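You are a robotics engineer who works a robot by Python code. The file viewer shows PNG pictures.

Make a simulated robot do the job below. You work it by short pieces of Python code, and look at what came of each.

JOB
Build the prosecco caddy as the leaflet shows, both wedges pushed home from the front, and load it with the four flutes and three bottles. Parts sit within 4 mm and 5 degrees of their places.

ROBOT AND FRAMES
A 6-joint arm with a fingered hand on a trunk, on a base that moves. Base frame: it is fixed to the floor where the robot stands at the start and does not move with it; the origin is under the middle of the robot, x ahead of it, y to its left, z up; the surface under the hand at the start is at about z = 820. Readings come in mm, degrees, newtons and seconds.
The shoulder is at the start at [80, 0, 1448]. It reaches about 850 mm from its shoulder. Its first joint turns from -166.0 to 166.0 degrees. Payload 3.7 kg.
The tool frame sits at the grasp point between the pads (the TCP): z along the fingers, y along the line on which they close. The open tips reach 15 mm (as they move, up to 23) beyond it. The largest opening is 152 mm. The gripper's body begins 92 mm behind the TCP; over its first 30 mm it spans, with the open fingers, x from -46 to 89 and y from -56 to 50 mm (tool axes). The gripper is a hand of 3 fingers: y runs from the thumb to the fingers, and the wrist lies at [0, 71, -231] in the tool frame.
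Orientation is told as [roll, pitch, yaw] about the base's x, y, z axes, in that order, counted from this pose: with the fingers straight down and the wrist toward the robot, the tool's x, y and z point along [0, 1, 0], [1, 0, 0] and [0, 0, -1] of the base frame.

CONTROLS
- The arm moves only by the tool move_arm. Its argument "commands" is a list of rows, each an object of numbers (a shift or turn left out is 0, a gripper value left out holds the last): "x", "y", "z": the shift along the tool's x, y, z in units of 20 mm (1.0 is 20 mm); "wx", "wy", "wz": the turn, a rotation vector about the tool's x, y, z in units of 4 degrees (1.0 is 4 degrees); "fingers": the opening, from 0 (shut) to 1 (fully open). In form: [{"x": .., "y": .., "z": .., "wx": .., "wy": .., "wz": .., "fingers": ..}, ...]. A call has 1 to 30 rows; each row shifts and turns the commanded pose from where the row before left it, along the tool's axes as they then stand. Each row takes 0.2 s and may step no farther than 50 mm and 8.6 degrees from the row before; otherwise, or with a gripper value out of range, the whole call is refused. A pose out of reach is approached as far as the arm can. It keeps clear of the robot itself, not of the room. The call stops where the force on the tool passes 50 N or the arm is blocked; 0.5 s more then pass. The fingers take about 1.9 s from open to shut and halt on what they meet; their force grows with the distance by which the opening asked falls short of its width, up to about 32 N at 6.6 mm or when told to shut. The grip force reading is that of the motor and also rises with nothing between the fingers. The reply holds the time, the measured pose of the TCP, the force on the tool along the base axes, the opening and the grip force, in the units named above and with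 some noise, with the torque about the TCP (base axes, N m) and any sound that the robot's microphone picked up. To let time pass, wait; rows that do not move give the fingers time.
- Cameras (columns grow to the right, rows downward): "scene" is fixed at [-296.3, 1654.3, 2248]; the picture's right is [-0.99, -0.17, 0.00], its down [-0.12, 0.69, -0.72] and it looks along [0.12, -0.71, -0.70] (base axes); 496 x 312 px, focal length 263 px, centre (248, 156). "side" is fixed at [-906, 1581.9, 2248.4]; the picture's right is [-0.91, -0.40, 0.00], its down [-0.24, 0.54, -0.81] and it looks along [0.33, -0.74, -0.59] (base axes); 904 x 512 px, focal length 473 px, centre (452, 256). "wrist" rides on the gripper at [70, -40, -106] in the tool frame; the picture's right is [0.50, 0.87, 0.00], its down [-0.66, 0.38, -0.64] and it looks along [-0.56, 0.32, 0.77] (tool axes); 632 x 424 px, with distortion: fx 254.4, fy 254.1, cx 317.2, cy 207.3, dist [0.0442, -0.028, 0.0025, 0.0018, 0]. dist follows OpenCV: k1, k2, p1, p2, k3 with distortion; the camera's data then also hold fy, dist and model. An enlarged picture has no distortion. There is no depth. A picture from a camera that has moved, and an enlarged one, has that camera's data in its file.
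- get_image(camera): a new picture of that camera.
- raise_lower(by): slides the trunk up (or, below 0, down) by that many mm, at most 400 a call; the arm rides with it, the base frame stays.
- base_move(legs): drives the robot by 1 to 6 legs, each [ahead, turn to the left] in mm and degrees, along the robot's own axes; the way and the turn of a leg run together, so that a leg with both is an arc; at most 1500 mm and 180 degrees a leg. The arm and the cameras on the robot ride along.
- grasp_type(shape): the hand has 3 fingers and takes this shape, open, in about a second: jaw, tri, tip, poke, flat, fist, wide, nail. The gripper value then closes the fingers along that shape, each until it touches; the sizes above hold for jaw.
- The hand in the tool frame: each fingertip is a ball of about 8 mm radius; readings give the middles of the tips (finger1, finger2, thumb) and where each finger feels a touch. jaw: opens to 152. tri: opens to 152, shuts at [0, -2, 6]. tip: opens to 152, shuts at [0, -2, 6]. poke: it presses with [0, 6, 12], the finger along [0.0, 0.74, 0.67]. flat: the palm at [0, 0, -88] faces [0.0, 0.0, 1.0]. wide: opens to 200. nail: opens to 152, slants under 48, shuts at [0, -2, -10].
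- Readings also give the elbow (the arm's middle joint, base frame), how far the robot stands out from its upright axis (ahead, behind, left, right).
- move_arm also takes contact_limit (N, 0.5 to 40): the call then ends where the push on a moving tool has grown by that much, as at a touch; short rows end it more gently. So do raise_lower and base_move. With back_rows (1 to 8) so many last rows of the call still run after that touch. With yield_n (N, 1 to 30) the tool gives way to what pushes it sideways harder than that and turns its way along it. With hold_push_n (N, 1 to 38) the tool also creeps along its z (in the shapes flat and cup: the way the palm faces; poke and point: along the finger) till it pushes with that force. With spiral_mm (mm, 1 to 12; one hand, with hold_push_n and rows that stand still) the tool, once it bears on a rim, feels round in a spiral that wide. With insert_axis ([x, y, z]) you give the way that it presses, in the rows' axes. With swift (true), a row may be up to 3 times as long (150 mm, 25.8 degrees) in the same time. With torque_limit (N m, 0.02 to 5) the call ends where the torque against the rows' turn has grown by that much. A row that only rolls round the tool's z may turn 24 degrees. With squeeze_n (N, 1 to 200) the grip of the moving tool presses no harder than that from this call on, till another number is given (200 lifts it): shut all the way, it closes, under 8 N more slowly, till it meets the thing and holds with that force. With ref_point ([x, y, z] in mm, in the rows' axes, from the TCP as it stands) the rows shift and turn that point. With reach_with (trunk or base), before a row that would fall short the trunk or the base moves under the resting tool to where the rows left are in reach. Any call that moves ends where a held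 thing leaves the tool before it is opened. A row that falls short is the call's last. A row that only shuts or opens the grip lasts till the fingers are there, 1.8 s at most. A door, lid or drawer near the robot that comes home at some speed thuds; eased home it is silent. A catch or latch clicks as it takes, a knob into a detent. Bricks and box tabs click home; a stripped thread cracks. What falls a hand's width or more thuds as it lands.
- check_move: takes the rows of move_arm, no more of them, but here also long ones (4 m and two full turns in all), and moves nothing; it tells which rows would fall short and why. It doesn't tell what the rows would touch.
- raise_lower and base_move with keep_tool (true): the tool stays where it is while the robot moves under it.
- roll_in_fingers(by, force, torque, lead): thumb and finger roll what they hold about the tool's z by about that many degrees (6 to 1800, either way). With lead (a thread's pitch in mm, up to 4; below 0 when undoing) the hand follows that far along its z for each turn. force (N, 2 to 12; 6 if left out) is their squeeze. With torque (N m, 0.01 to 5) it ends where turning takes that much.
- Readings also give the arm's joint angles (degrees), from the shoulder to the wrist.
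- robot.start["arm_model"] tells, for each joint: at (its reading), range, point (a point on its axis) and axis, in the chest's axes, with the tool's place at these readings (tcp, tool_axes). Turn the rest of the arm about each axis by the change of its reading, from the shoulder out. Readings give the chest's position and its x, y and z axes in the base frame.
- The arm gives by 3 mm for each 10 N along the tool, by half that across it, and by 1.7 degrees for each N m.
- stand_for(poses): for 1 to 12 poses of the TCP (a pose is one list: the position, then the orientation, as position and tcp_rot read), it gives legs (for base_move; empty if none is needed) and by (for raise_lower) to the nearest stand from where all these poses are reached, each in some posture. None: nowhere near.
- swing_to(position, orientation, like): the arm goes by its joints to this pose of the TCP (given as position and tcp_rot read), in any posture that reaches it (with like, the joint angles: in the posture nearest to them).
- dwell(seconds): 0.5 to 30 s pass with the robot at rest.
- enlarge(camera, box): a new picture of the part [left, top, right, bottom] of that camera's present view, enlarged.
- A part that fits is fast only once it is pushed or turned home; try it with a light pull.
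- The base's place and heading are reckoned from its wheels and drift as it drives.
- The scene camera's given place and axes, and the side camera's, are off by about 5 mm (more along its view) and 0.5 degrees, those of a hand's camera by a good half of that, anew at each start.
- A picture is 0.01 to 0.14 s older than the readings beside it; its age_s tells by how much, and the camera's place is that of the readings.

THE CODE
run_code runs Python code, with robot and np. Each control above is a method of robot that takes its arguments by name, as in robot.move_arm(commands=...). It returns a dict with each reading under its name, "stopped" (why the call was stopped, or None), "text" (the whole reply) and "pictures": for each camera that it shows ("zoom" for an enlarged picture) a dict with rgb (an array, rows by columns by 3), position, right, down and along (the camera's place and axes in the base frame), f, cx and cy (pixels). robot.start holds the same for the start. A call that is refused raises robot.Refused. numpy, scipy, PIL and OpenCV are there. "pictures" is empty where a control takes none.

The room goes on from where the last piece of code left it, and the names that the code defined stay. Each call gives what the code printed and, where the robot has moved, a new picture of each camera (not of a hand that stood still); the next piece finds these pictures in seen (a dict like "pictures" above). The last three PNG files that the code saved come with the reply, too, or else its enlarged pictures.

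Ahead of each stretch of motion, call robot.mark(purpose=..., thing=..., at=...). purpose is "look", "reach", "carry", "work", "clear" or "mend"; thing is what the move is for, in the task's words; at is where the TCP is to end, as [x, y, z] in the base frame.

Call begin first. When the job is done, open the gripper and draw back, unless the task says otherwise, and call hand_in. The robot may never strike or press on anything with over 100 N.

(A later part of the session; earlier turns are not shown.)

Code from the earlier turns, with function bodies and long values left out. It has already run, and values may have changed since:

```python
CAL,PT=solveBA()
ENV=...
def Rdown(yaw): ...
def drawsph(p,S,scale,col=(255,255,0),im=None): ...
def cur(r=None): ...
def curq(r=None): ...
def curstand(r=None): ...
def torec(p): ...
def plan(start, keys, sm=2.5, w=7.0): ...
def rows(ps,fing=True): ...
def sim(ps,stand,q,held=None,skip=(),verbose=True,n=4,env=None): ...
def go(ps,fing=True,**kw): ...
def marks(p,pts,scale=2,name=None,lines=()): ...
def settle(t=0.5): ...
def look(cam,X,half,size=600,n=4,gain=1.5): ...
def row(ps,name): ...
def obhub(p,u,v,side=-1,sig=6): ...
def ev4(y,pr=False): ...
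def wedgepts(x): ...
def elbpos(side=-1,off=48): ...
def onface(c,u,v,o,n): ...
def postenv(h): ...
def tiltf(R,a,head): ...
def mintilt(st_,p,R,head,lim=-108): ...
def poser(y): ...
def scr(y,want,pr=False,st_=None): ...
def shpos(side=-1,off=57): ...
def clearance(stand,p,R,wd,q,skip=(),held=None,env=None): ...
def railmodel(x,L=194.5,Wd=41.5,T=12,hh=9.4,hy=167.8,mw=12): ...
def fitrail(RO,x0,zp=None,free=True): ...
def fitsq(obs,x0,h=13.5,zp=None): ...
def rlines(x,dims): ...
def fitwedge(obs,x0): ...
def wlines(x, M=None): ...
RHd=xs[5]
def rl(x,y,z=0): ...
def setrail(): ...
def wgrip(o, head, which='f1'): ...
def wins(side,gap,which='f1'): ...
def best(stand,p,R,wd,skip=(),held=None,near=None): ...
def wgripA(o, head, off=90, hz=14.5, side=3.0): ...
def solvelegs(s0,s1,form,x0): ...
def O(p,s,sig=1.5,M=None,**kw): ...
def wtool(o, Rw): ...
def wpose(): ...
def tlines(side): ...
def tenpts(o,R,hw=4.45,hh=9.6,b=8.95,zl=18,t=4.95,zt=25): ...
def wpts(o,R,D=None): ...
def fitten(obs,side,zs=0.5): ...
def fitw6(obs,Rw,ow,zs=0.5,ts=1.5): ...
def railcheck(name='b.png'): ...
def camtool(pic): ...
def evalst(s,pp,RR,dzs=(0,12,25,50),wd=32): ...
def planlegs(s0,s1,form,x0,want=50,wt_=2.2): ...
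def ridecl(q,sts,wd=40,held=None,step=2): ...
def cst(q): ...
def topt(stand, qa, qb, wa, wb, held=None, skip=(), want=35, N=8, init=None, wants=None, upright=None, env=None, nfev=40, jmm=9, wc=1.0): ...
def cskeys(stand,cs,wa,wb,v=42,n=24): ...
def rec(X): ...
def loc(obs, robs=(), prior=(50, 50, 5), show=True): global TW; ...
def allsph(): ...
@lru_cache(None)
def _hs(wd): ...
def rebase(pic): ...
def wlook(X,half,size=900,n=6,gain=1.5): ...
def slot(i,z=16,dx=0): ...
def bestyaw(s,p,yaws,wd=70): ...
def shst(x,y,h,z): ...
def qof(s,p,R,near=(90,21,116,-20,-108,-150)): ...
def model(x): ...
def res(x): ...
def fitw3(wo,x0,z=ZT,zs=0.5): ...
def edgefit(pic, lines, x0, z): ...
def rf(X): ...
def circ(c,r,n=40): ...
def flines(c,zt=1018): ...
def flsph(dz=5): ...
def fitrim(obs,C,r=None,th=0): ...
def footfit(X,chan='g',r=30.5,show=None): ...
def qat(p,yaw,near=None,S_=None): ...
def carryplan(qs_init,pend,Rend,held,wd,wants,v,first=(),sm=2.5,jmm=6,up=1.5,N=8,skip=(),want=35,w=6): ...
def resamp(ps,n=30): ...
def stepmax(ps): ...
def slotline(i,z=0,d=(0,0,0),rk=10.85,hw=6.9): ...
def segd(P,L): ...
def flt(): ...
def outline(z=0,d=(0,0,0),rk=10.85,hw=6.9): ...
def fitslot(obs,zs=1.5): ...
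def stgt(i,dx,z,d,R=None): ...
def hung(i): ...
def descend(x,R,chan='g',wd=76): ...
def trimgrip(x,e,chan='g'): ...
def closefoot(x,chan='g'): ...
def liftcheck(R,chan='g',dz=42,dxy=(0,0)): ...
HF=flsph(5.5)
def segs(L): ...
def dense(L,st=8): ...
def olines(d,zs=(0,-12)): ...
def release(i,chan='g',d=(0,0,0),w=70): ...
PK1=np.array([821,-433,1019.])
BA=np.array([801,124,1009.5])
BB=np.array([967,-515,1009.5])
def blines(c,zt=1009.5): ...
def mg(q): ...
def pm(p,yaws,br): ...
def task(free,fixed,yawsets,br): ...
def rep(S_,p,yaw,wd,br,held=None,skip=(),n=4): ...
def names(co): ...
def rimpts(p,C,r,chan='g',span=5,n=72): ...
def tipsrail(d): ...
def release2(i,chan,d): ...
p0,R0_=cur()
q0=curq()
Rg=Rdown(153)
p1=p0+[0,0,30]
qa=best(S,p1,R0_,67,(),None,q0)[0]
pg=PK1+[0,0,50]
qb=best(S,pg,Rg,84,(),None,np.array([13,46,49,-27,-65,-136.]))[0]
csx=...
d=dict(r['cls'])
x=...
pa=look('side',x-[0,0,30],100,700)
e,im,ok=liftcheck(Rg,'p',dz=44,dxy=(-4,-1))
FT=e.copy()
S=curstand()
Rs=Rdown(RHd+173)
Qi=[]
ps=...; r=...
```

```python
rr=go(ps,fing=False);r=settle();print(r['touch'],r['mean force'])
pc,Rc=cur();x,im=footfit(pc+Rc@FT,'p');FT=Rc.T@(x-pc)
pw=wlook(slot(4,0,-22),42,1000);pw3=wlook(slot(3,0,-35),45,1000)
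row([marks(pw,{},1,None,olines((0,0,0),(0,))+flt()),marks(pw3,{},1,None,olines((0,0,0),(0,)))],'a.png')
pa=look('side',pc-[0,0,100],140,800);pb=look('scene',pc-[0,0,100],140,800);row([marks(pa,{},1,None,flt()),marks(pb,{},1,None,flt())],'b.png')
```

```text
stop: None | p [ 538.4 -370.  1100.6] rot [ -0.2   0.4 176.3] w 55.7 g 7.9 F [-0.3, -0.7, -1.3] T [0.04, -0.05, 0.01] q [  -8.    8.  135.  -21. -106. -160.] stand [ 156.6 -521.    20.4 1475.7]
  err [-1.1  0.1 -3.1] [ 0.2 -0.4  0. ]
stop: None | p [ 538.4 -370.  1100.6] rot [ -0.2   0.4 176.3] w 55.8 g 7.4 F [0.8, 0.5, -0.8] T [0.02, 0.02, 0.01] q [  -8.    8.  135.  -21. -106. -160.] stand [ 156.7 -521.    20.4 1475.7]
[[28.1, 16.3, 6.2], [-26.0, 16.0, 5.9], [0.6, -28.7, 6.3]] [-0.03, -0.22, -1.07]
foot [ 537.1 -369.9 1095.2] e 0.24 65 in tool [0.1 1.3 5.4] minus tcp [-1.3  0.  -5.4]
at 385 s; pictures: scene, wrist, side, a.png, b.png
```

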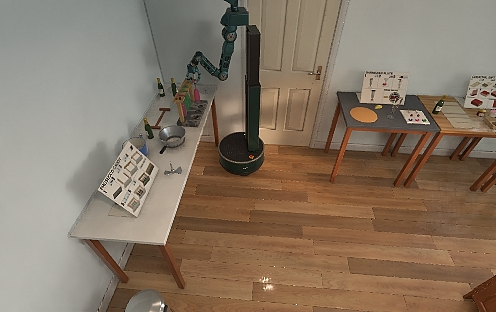

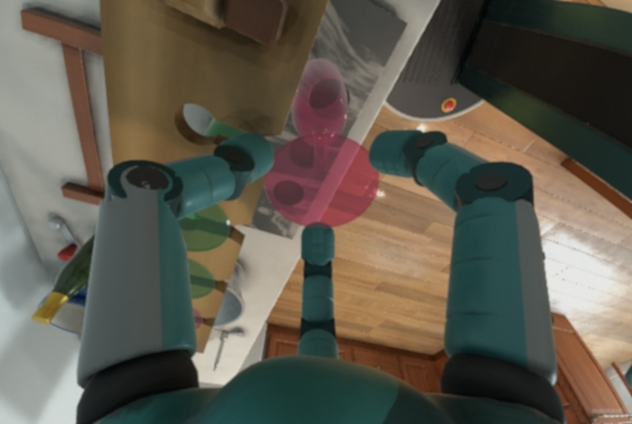

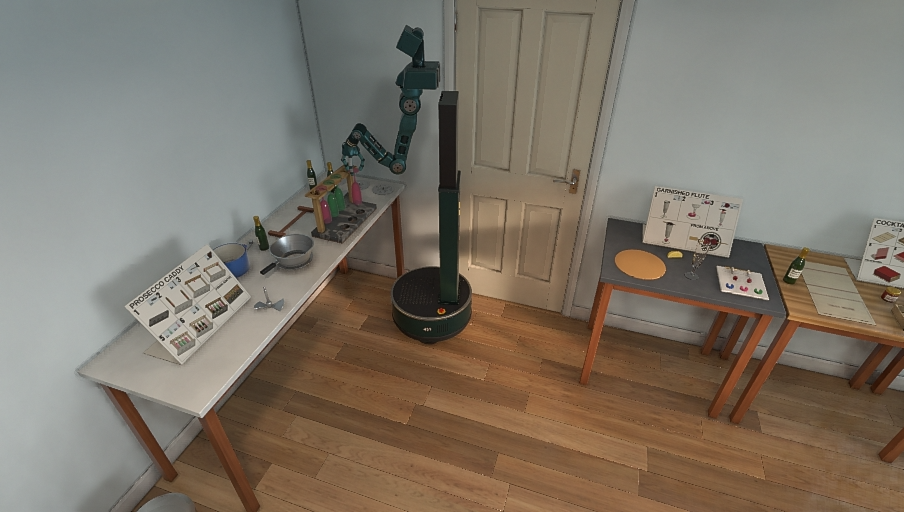

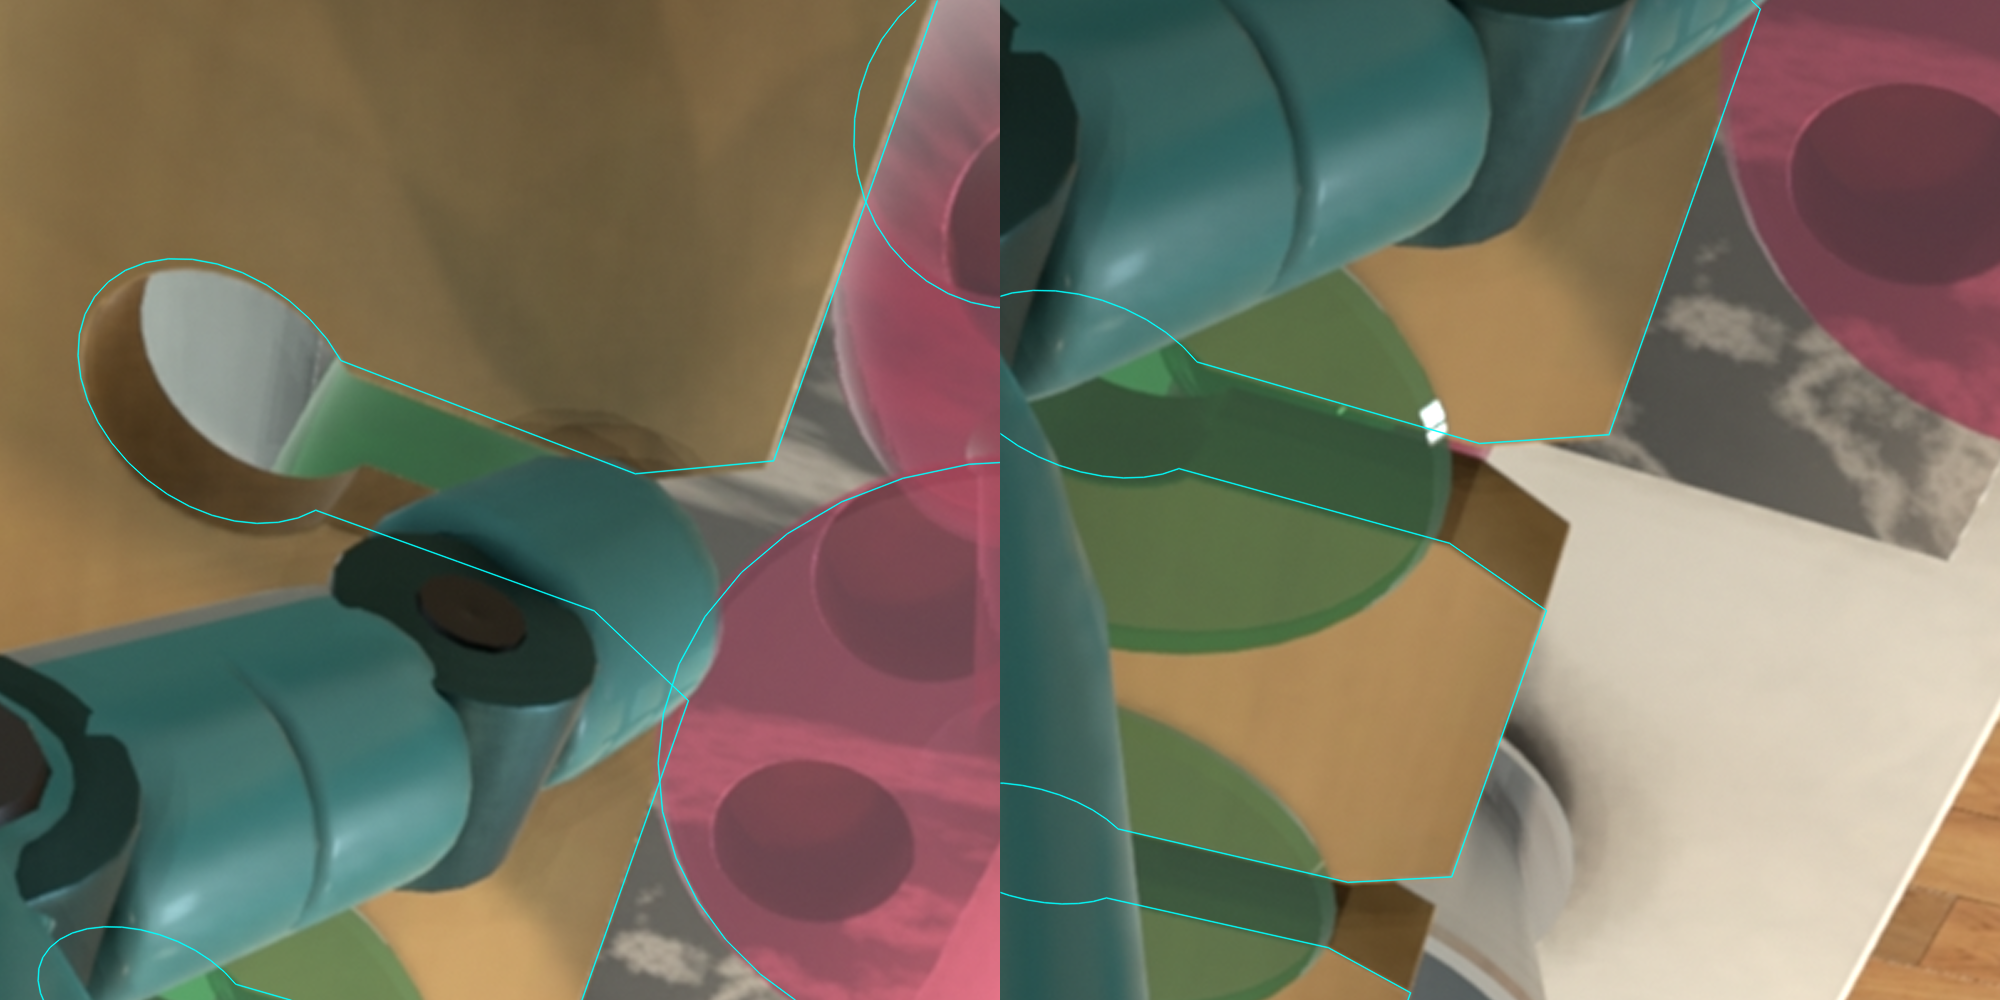

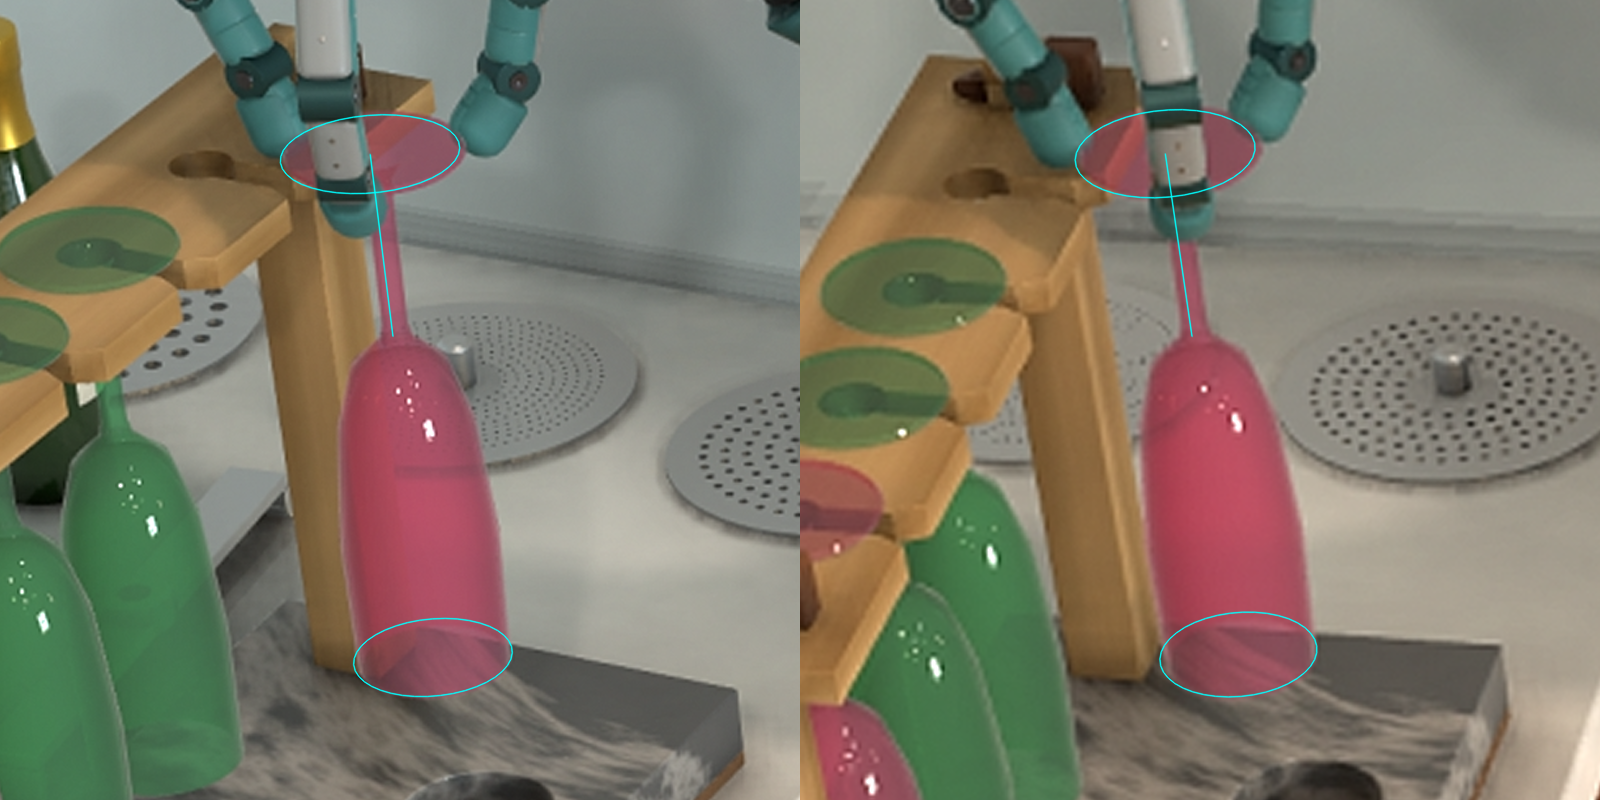

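```python
d4=fitslot([(pw,[(83,355),(105,295),(150,272),(190,268),(270,295),(320,340),(345,368),(450,408),(560,451),(665,478),(770,464),(850,240),(932,5),(320,520),(260,531),(180,505),(110,435)],0),
(pw,[(141,320),(160,385),(210,440),(280,474),(365,467),(430,490)],-12),
(pw3,[(490,446),(610,438),(720,130),(445,547),(547,612),(455,878),(345,885),(180,476),(120,485)],0)])
print('stem',np.round(rf(pc+Rc@[*FT[:2],25])-d4,1))
p0,R0_=cur()
ps=plan((p0,R0_,57),[(stgt(4,-54,23.5,d4),Rs,57,10),(stgt(4,-37.5,24,d4),Rs,57,10)],sm=1.2)
print(np.round(ps[-1][0]-p0,1))
if np.abs(d4).max()<5:
    rr=go(ps,fing=False);r=settle();print(r['mean force'])
    pc,Rc=cur();print('stem',np.round(rf(pc+Rc@[*FT[:2],25])-d4,1))
    pw=wlook(slot(4,0,-22),42,1000);pw3=wlook(slot(3,0,-25),45,1000)
row([marks(pw,{},1,None,olines(d4,(0,))+flt()),marks(pw3,{},1,None,olines(d4,(0,)))],'a.png')
```

```text
rail offset [-0.09  0.78 -0.1 ] res mm [ 0.2 -0.   0.  -0.1 -0.1  0.  -0.3 -0.3 -0.2 -0.1 -0.3 -0.2 -0.3 -0.  -0.   0.3  0.6 -0.1 -0.4 -0.5 -0.7 -0.7 -0.6 -0.3  0.1  0.1 -0.   0.4  0.3  0.  -0.2
 -0.3]
stem [ -69.7 -108.4   -3.1]
[32.8  2.4  2.1]
stop: None | p [ 572.1 -368.  1104.8] rot [  0.1  -0.3 176.2] w 55.6 g 7.7 F [-1.0, 0.4, -0.3] T [0.0, 0.02, -0.03] q [  -5.   13.  129.  -19. -105. -162.] stand [ 156.8 -520.9   20.4 1475.7]
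  err [ 0.9 -0.3  2.1] [-0.1  0.3 -0.1]
stop: None | p [ 571.9 -367.9 1104.8] rot [  0.1  -0.3 176.2] w 55.7 g 7.0 F [-0.7, 0.2, -1.3] T [0.01, -0.01, 0.0] q [  -5.   13.  129.  -19. -105. -162.] stand [ 156.8 -520.9   20.4 1475.7]
[-0.3, -0.06, -1.35]
stem [ -36.4 -108.3    1.1]
at 387 s; pictures: scene, wrist, side, a.png
```

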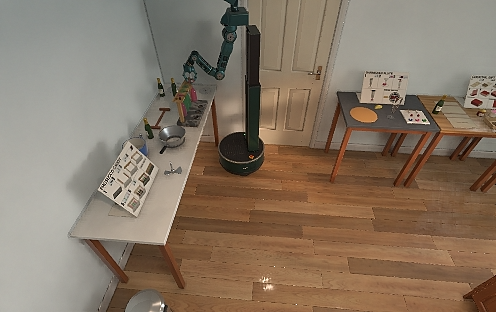

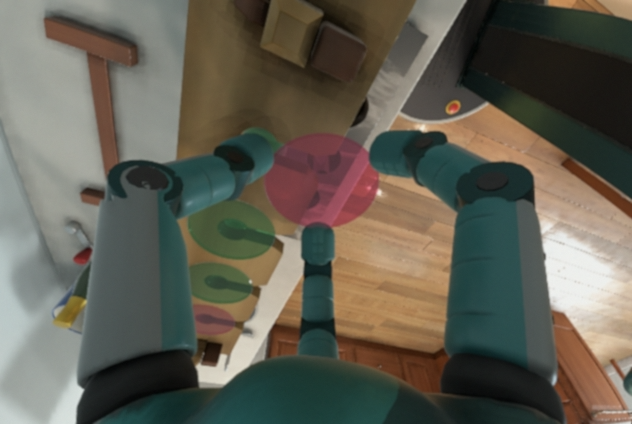

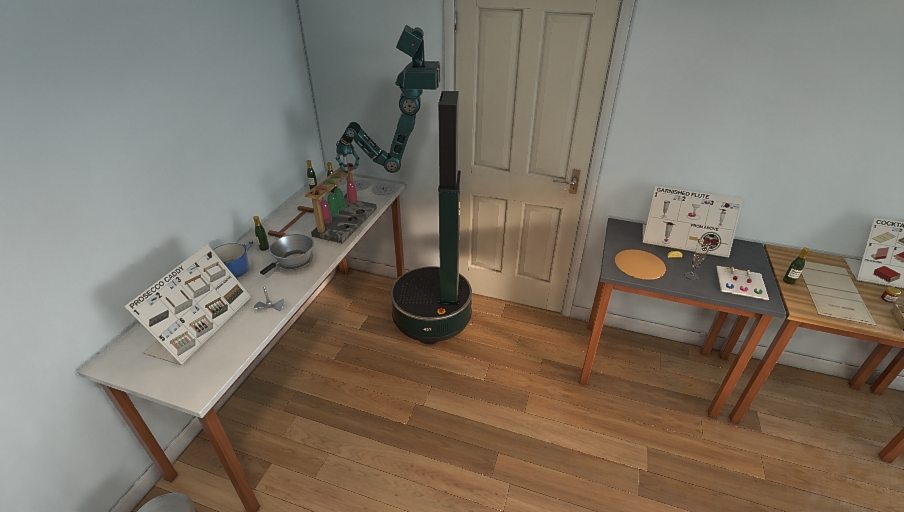

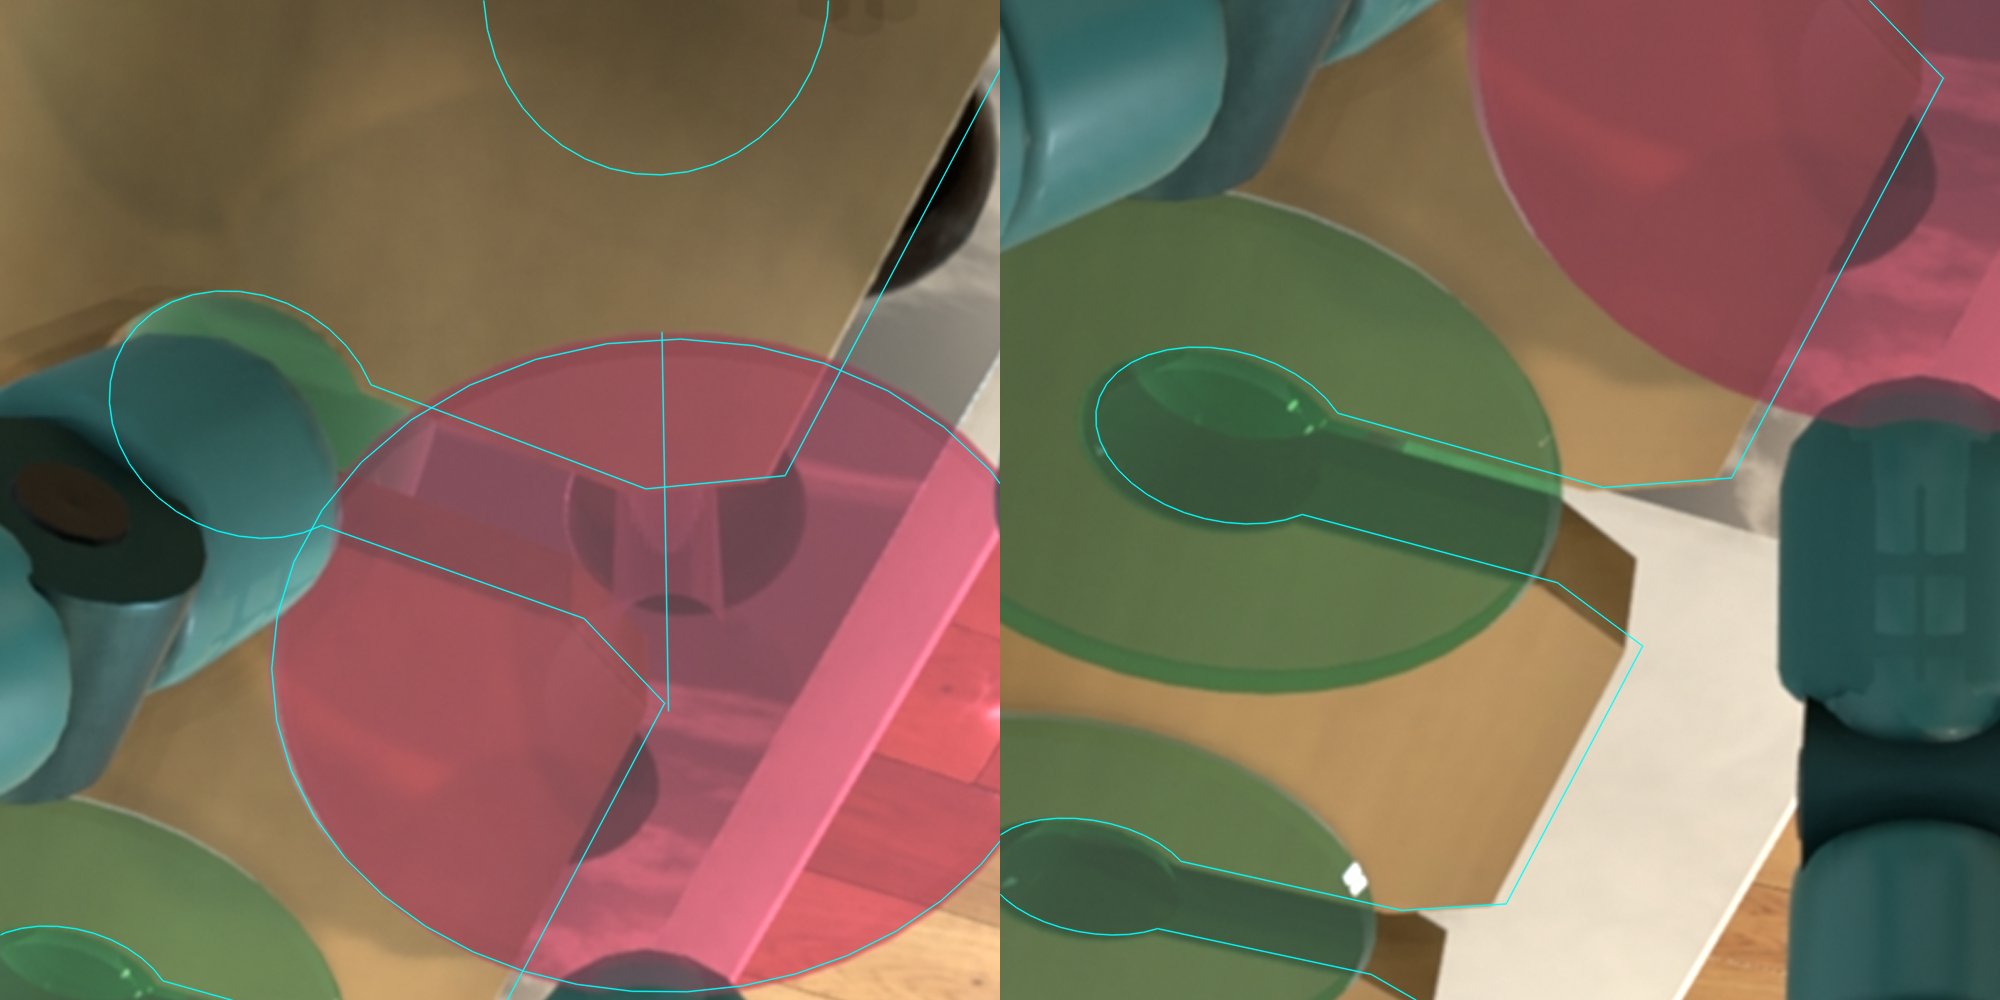

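```python
d4b=fitslot([(pw,[(110,342),(160,306),(215,296),(300,322),(345,365),(360,392),(410,410),(570,472),(635,490),(765,478),(830,355),(920,190),(995,45),(648,705),(570,620),(575,850),(500,990)],0),
(pw3,[(718,477),(590,490),(750,405),(625,645),(545,590),(495,905),(400,912),(470,461)],0)])
print('stem',np.round(rf(pc+Rc@[*FT[:2],25])-d4b,1))
p0,R0_=cur()
ps=plan((p0,R0_,57),[(stgt(4,-31,25,d4b),Rs,57,5),(stgt(4,-0.4,23.5,d4b),Rs,57,6)],sm=1.0)
print(np.round(ps[-1][0]-p0,1))
rr=go(ps,fing=False,contact_limit=2.5);r=settle();print(r['mean force'])
pc,Rc=cur();print('stem',np.round(rf(pc+Rc@[*FT[:2],25])-d4b,1))
pw=wlook(slot(4,0,-8),42,1000);pw3=wlook(rl(-15,-150,0),48,1000)
row([marks(pw,{},1,None,olines(d4b,(0,))+flt()),marks(pw3,{},1,None,olines(d4b,(0,)))],'a.png')
```

```text
rail offset [1.12 1.53 0.05] res mm [ 0.   0.2  0.1 -0.2 -0.3  0.1  0.   0.2 -0.1 -0.1 -0.2  0.1 -0.  -0.   0.2  0.1 -0.1  0.  -0.  -0.4  0.2 -0.2  0.1 -0.   0.4]
stem [ -37.6 -109.     0.9]
[37.5  3.2 -2.5]
stop: None | p [ 607.6 -364.4 1100.4] rot [ -0.1   0.2 176.3] w 55.4 g 7.2 F [0.5, -0.1, -1.0] T [-0.01, 0.01, 0.01] q [  -3.   17.  122.  -18. -101. -162.] stand [ 156.7 -520.9   20.4 1475.7]
  err [-1.7  0.3 -1.9] [ 0.1 -0.2  0. ]
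stop: None | p [ 607.4 -364.4 1100.4] rot [ -0.1   0.2 176.3] w 55.7 g 7.4 F [-0.4, -0.4, -0.5] T [0.02, 0.01, 0.0] q [  -3.   17.  122.  -18. -101. -162.] stand [ 156.8 -520.9   20.4 1475.7]
[0.07, 0.46, -1.21]
stem [  -1.7 -107.6   -3.5]
at 390 s; pictures: scene, wrist, side, a.png
```

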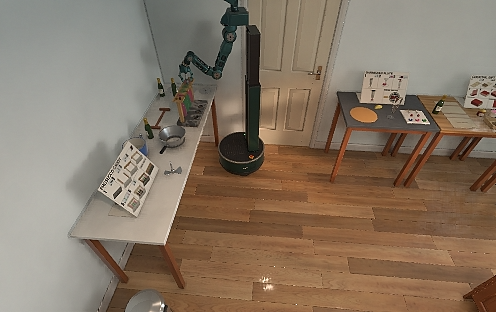

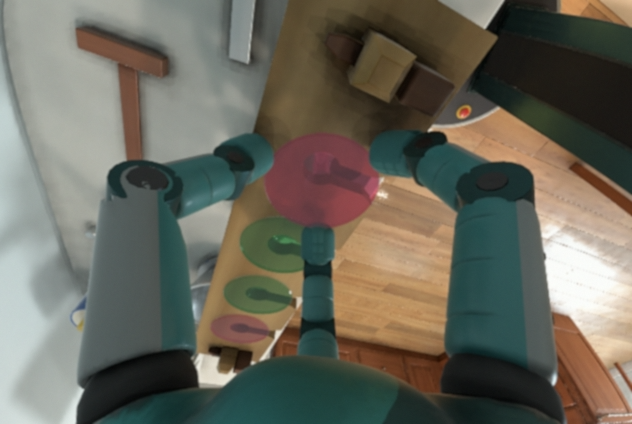

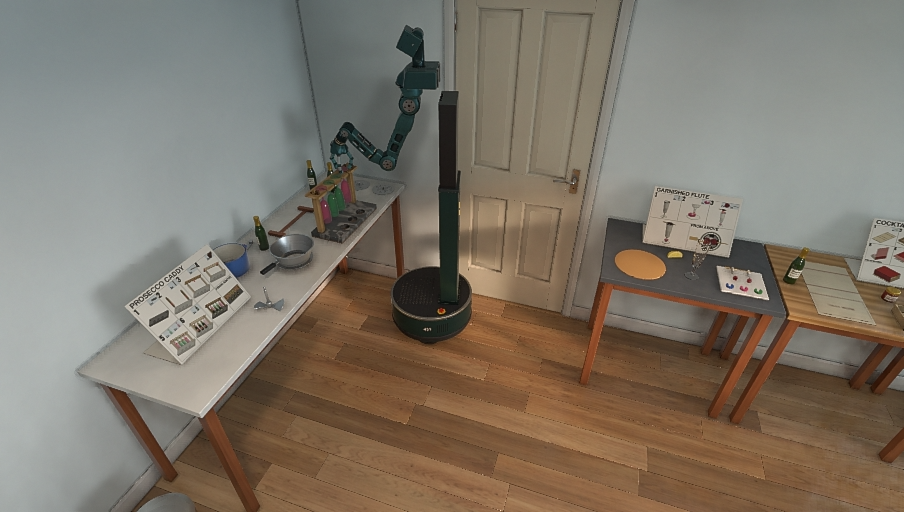

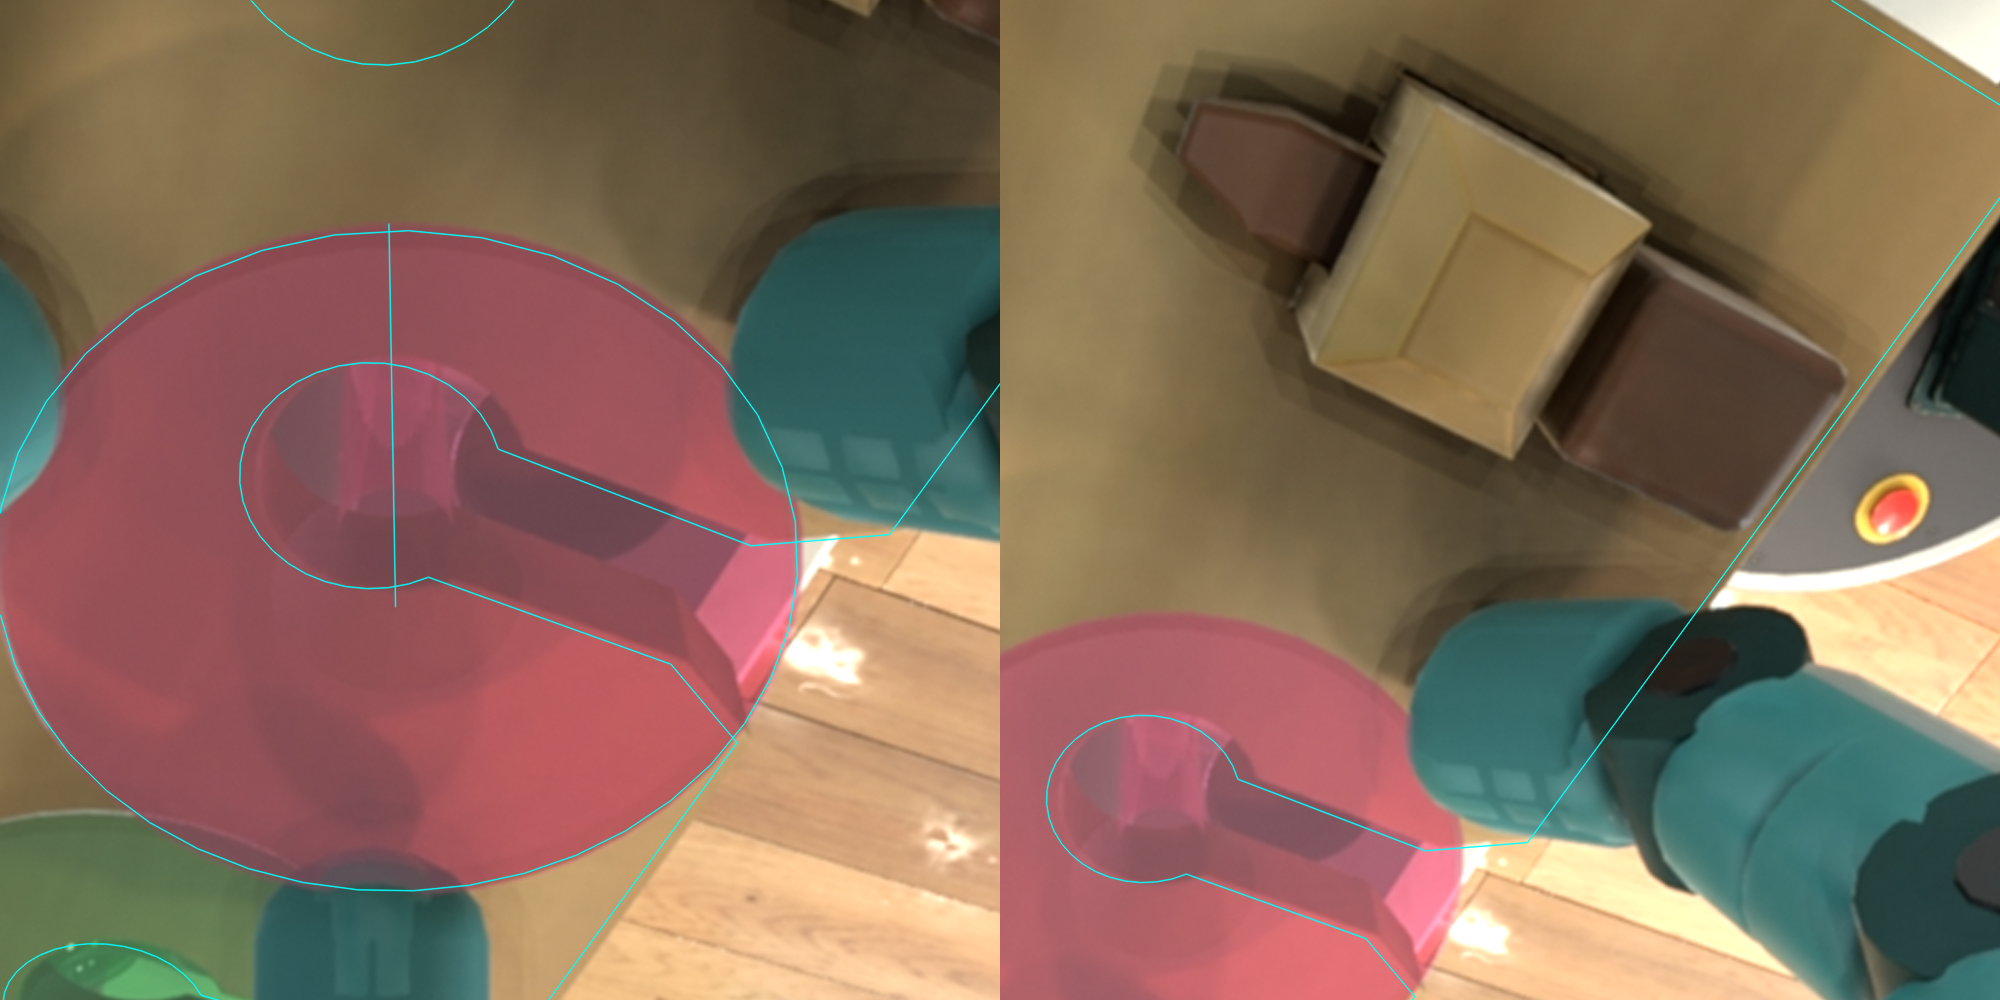

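```python
d4c=fitslot([(pw,[(257,470),(272,418),(330,370),(400,357),(470,380),(510,415),(523,448),(640,494),(745,535),(830,538),(900,531),(995,405),(748,735),(680,658),(445,572),(620,925),(560,995)],0),
(pw3,[(865,2),(995,82),(905,335),(735,572)],0)])
print('stem',np.round(rf(pc+Rc@[*FT[:2],25])-d4c,1),tipsrail(d4c))
p0,R0_=cur()
ps=plan((p0,R0_,57),[(stgt(4,0.0,18,d4c),Rs,57,2.5)],sm=0.5);print(np.round(ps[-1][0]-p0,1))
rr=go(ps,fing=False,contact_limit=2.5);r=settle();print(r['mean force'])
pc,Rc=cur();print('stem',np.round(rf(pc+Rc@[*FT[:2],25])-d4c,1),tipsrail(d4c))
pw=wlook(slot(4,0,-8),42,1000);pa=look('side',rl(0,-105,10),60,1000)
row([marks(pw,{},1,None,olines(d4c,(0,))+flt()),pa],'a.png')
```

```text
rail offset [ 0.05  0.66 -0.11] res mm [ 0.1  0.1  0.1 -0.1 -0.2 -0.6  0.1  0.2  0.2  0.2  0.1 -0.2 -0.1 -0.   0.1  0.6 -0.2  0.1  0.1 -0.5 -0.1]
stem [  -0.7 -106.8   -3.3] [array([ -22. , -137.2,   15.6]), array([-13.8, -73.4,  16.1]), array([  35.2, -111.5,   16. ])]
[ 1.3 -1.2 -3.7]
stop: None | p [ 610.1 -365.2 1097.6] rot [  0.1  -0.2 176.3] w 55.7 g 7.4 F [0.1, -0.2, -0.8] T [-0.01, 0.03, 0.0] q [  -3.   17.  120.  -17. -100. -162.] stand [ 156.7 -520.9   20.4 1475.7]
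  err [1.3 0.4 0.9] [-0.1  0.2  0. ]
stop: None | p [ 610.2 -365.3 1097.7] rot [  0.1  -0.2 176.3] w 56.5 g 7.5 F [0.1, -1.0, -1.1] T [-0.03, 0.03, 0.03] q [  -3.   17.  120.  -17. -100. -162.] stand [ 156.8 -520.9   20.4 1475.7]
[-0.26, 0.14, -0.7]
stem [   1.8 -107.9   -6. ] [array([ -19.4, -138.3,   13.2]), array([-11.1, -74.5,  13.4]), array([  37.8, -112.6,   13. ])]
at 391 s; pictures: scene, wrist, side, a.png
```

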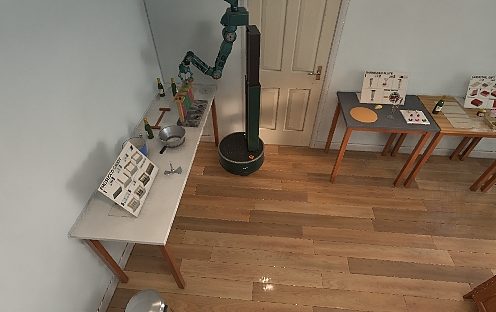

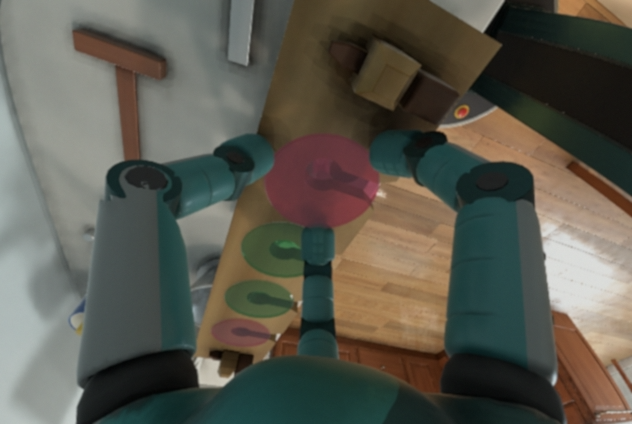

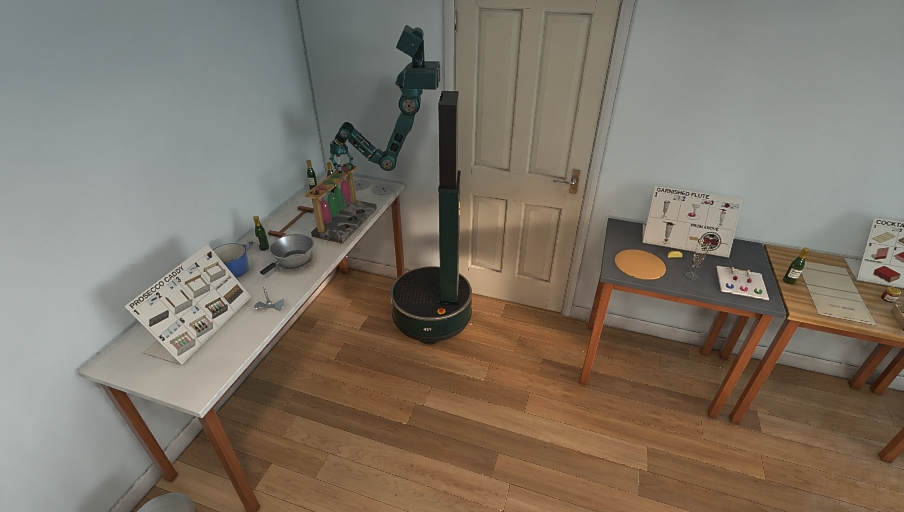

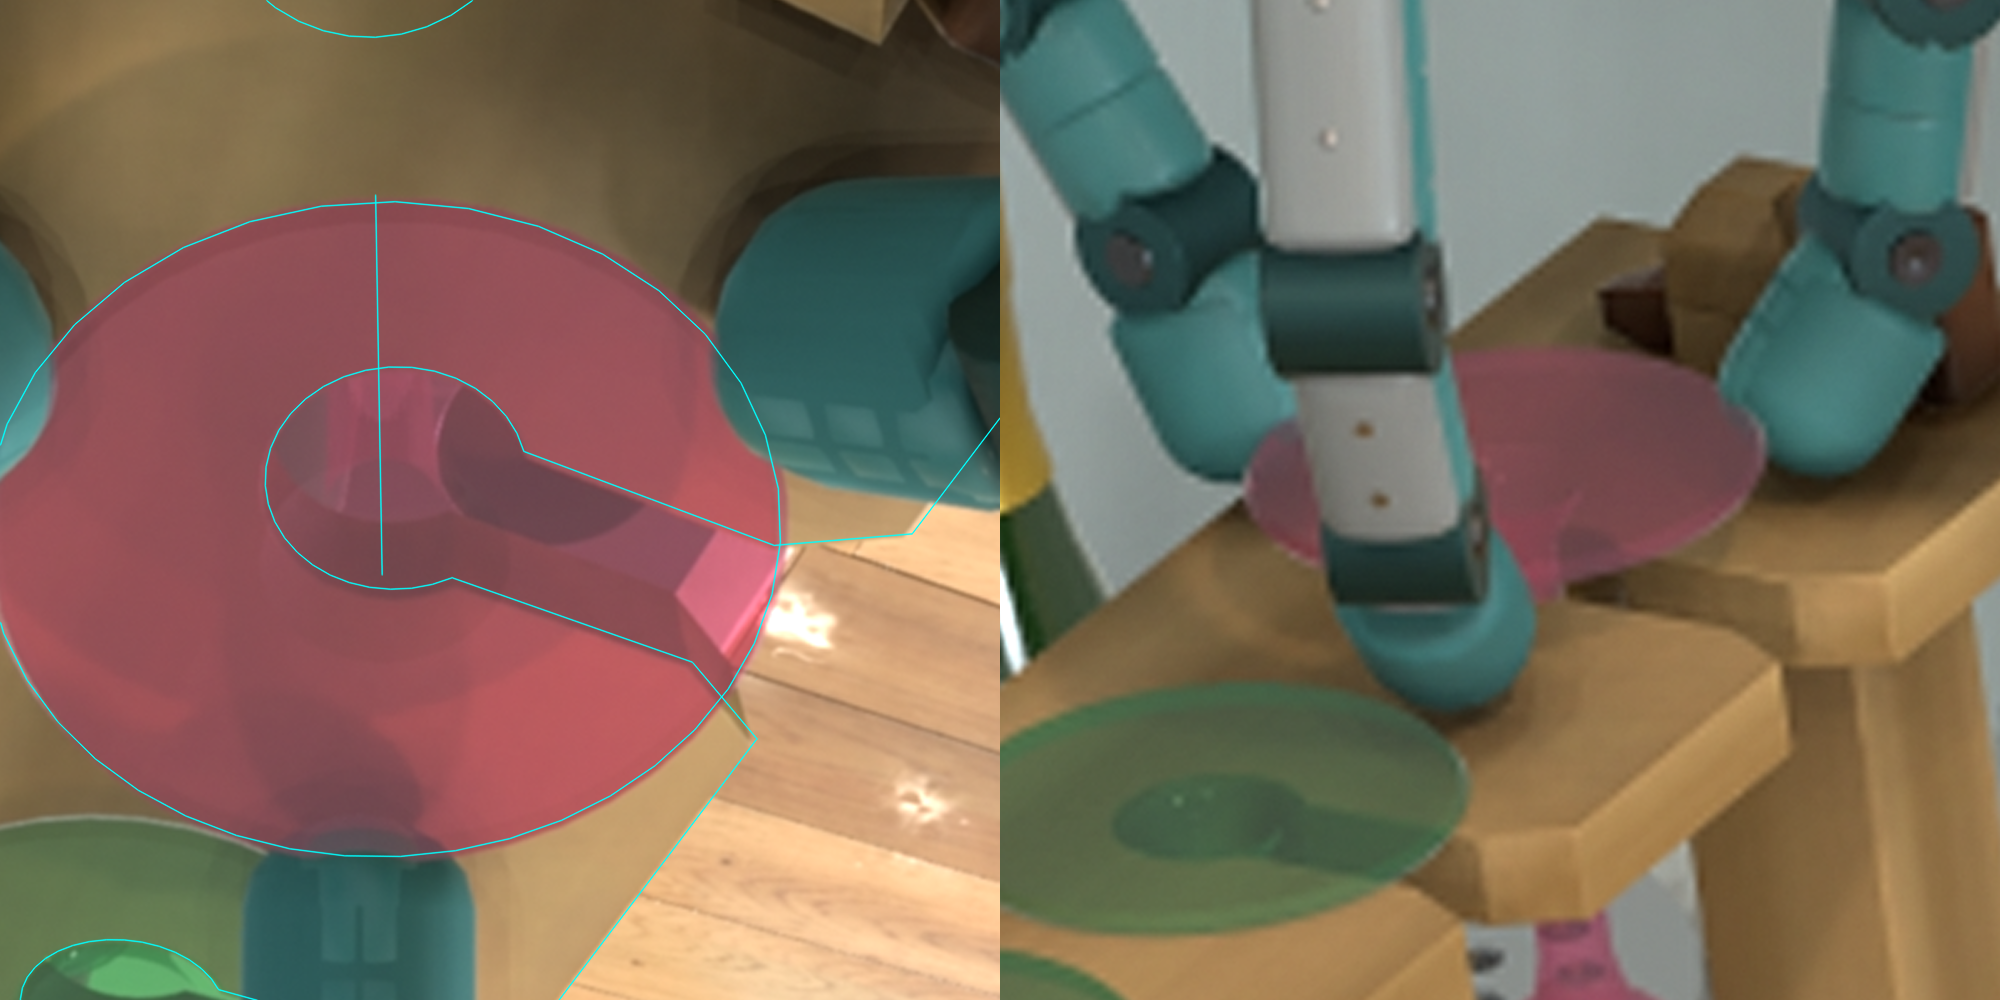

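```python
release2(4,'p',d4c);ENV['hung4']=hung(4)
```

```text
stop: None | p [ 609.6 -365.5 1099.6] rot [  0.1  -0.2 176.3] w 66.1 g 0.2 F [-0.1, 0.3, 0.2] T [-0.03, -0.02, -0.02] q [  -3.   17.  121.  -17. -101. -162.] stand [ 156.5 -521.    20.4 1475.7]
[]
stop: None | p [ 609.7 -365.5 1099.7] rot [  0.1  -0.2 176.3] w 66.2 g 0.0 F [-1.2, -0.4, 0.2] T [-0.04, -0.01, 0.02] q [  -3.   17.  121.  -17. -101. -162.] stand [ 156.5 -521.    20.4 1475.7]
[0.15, -0.53, -0.36] None
foot [ 608.5 -366.3 1083.2] e 0.11 30 in tool [ 0.8  1.  16.5] minus tcp [ -1.1  -0.8 -16.5]
foot in rail [   1.5 -108.9    4.5]
at 393 s; pictures: scene, wrist, side, a.png
```

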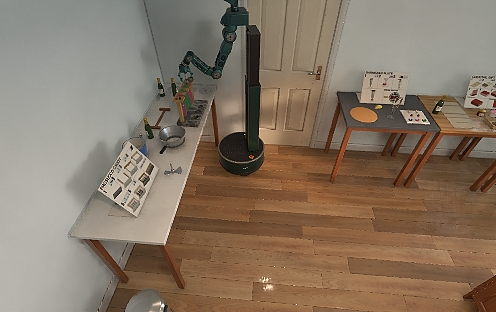

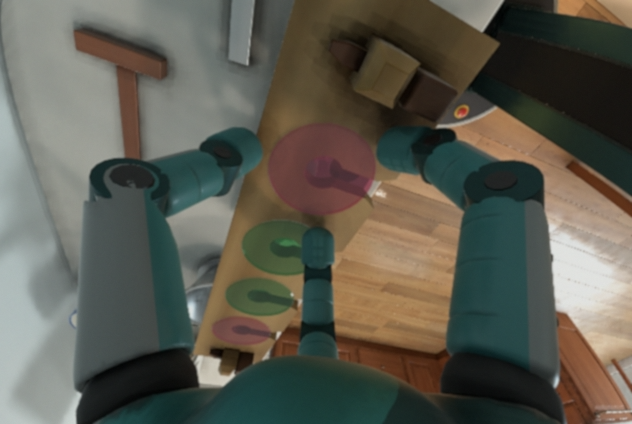

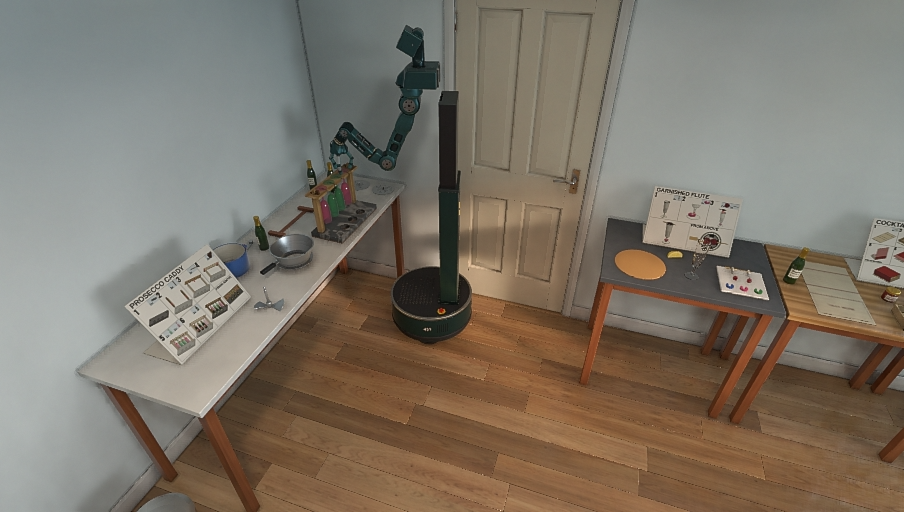

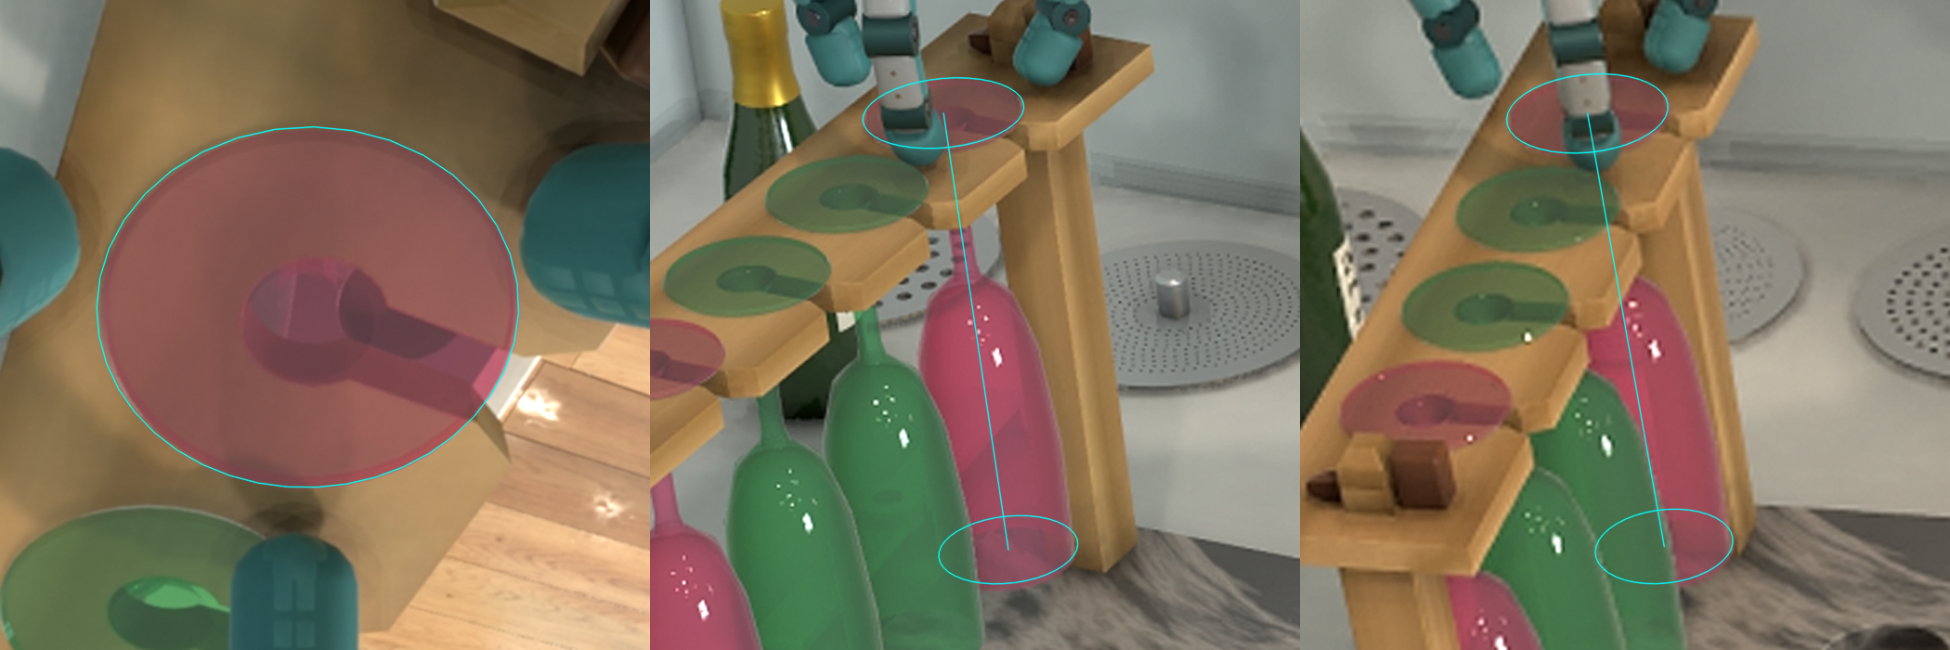

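```python
ims=[]
for B_ in (BA,BB):
    for cam in ('side','scene'):
        p=look(cam,B_-[0,0,94],110,900,6);ims.append(marks(p,{},1,None,blines(B_))[:,200:700])
row(ims,'a.png')
pa=look('side',[*PT['wM'][:2],852.5],130,950,6);pb=look('scene',[*PT['wM'][:2],852.5],130,950,6)
Lw=[circ([*PT[k][:2],852.5],27) for k in ('wL','wM','wR')]
row([marks(pa,{},1,None,Lw),marks(pb,{},1,None,Lw)],'b.png');print([np.round(rf(PT[k]),1) for k in ('wL','wM','wR')])
```

```text
[array([ -93.8,   86.1, -226.1]), array([ -93.3,    0.9, -226.1]), array([ -93.8,  -83.7, -226.1])]
at 393 s; pictures: a.png, b.png
```

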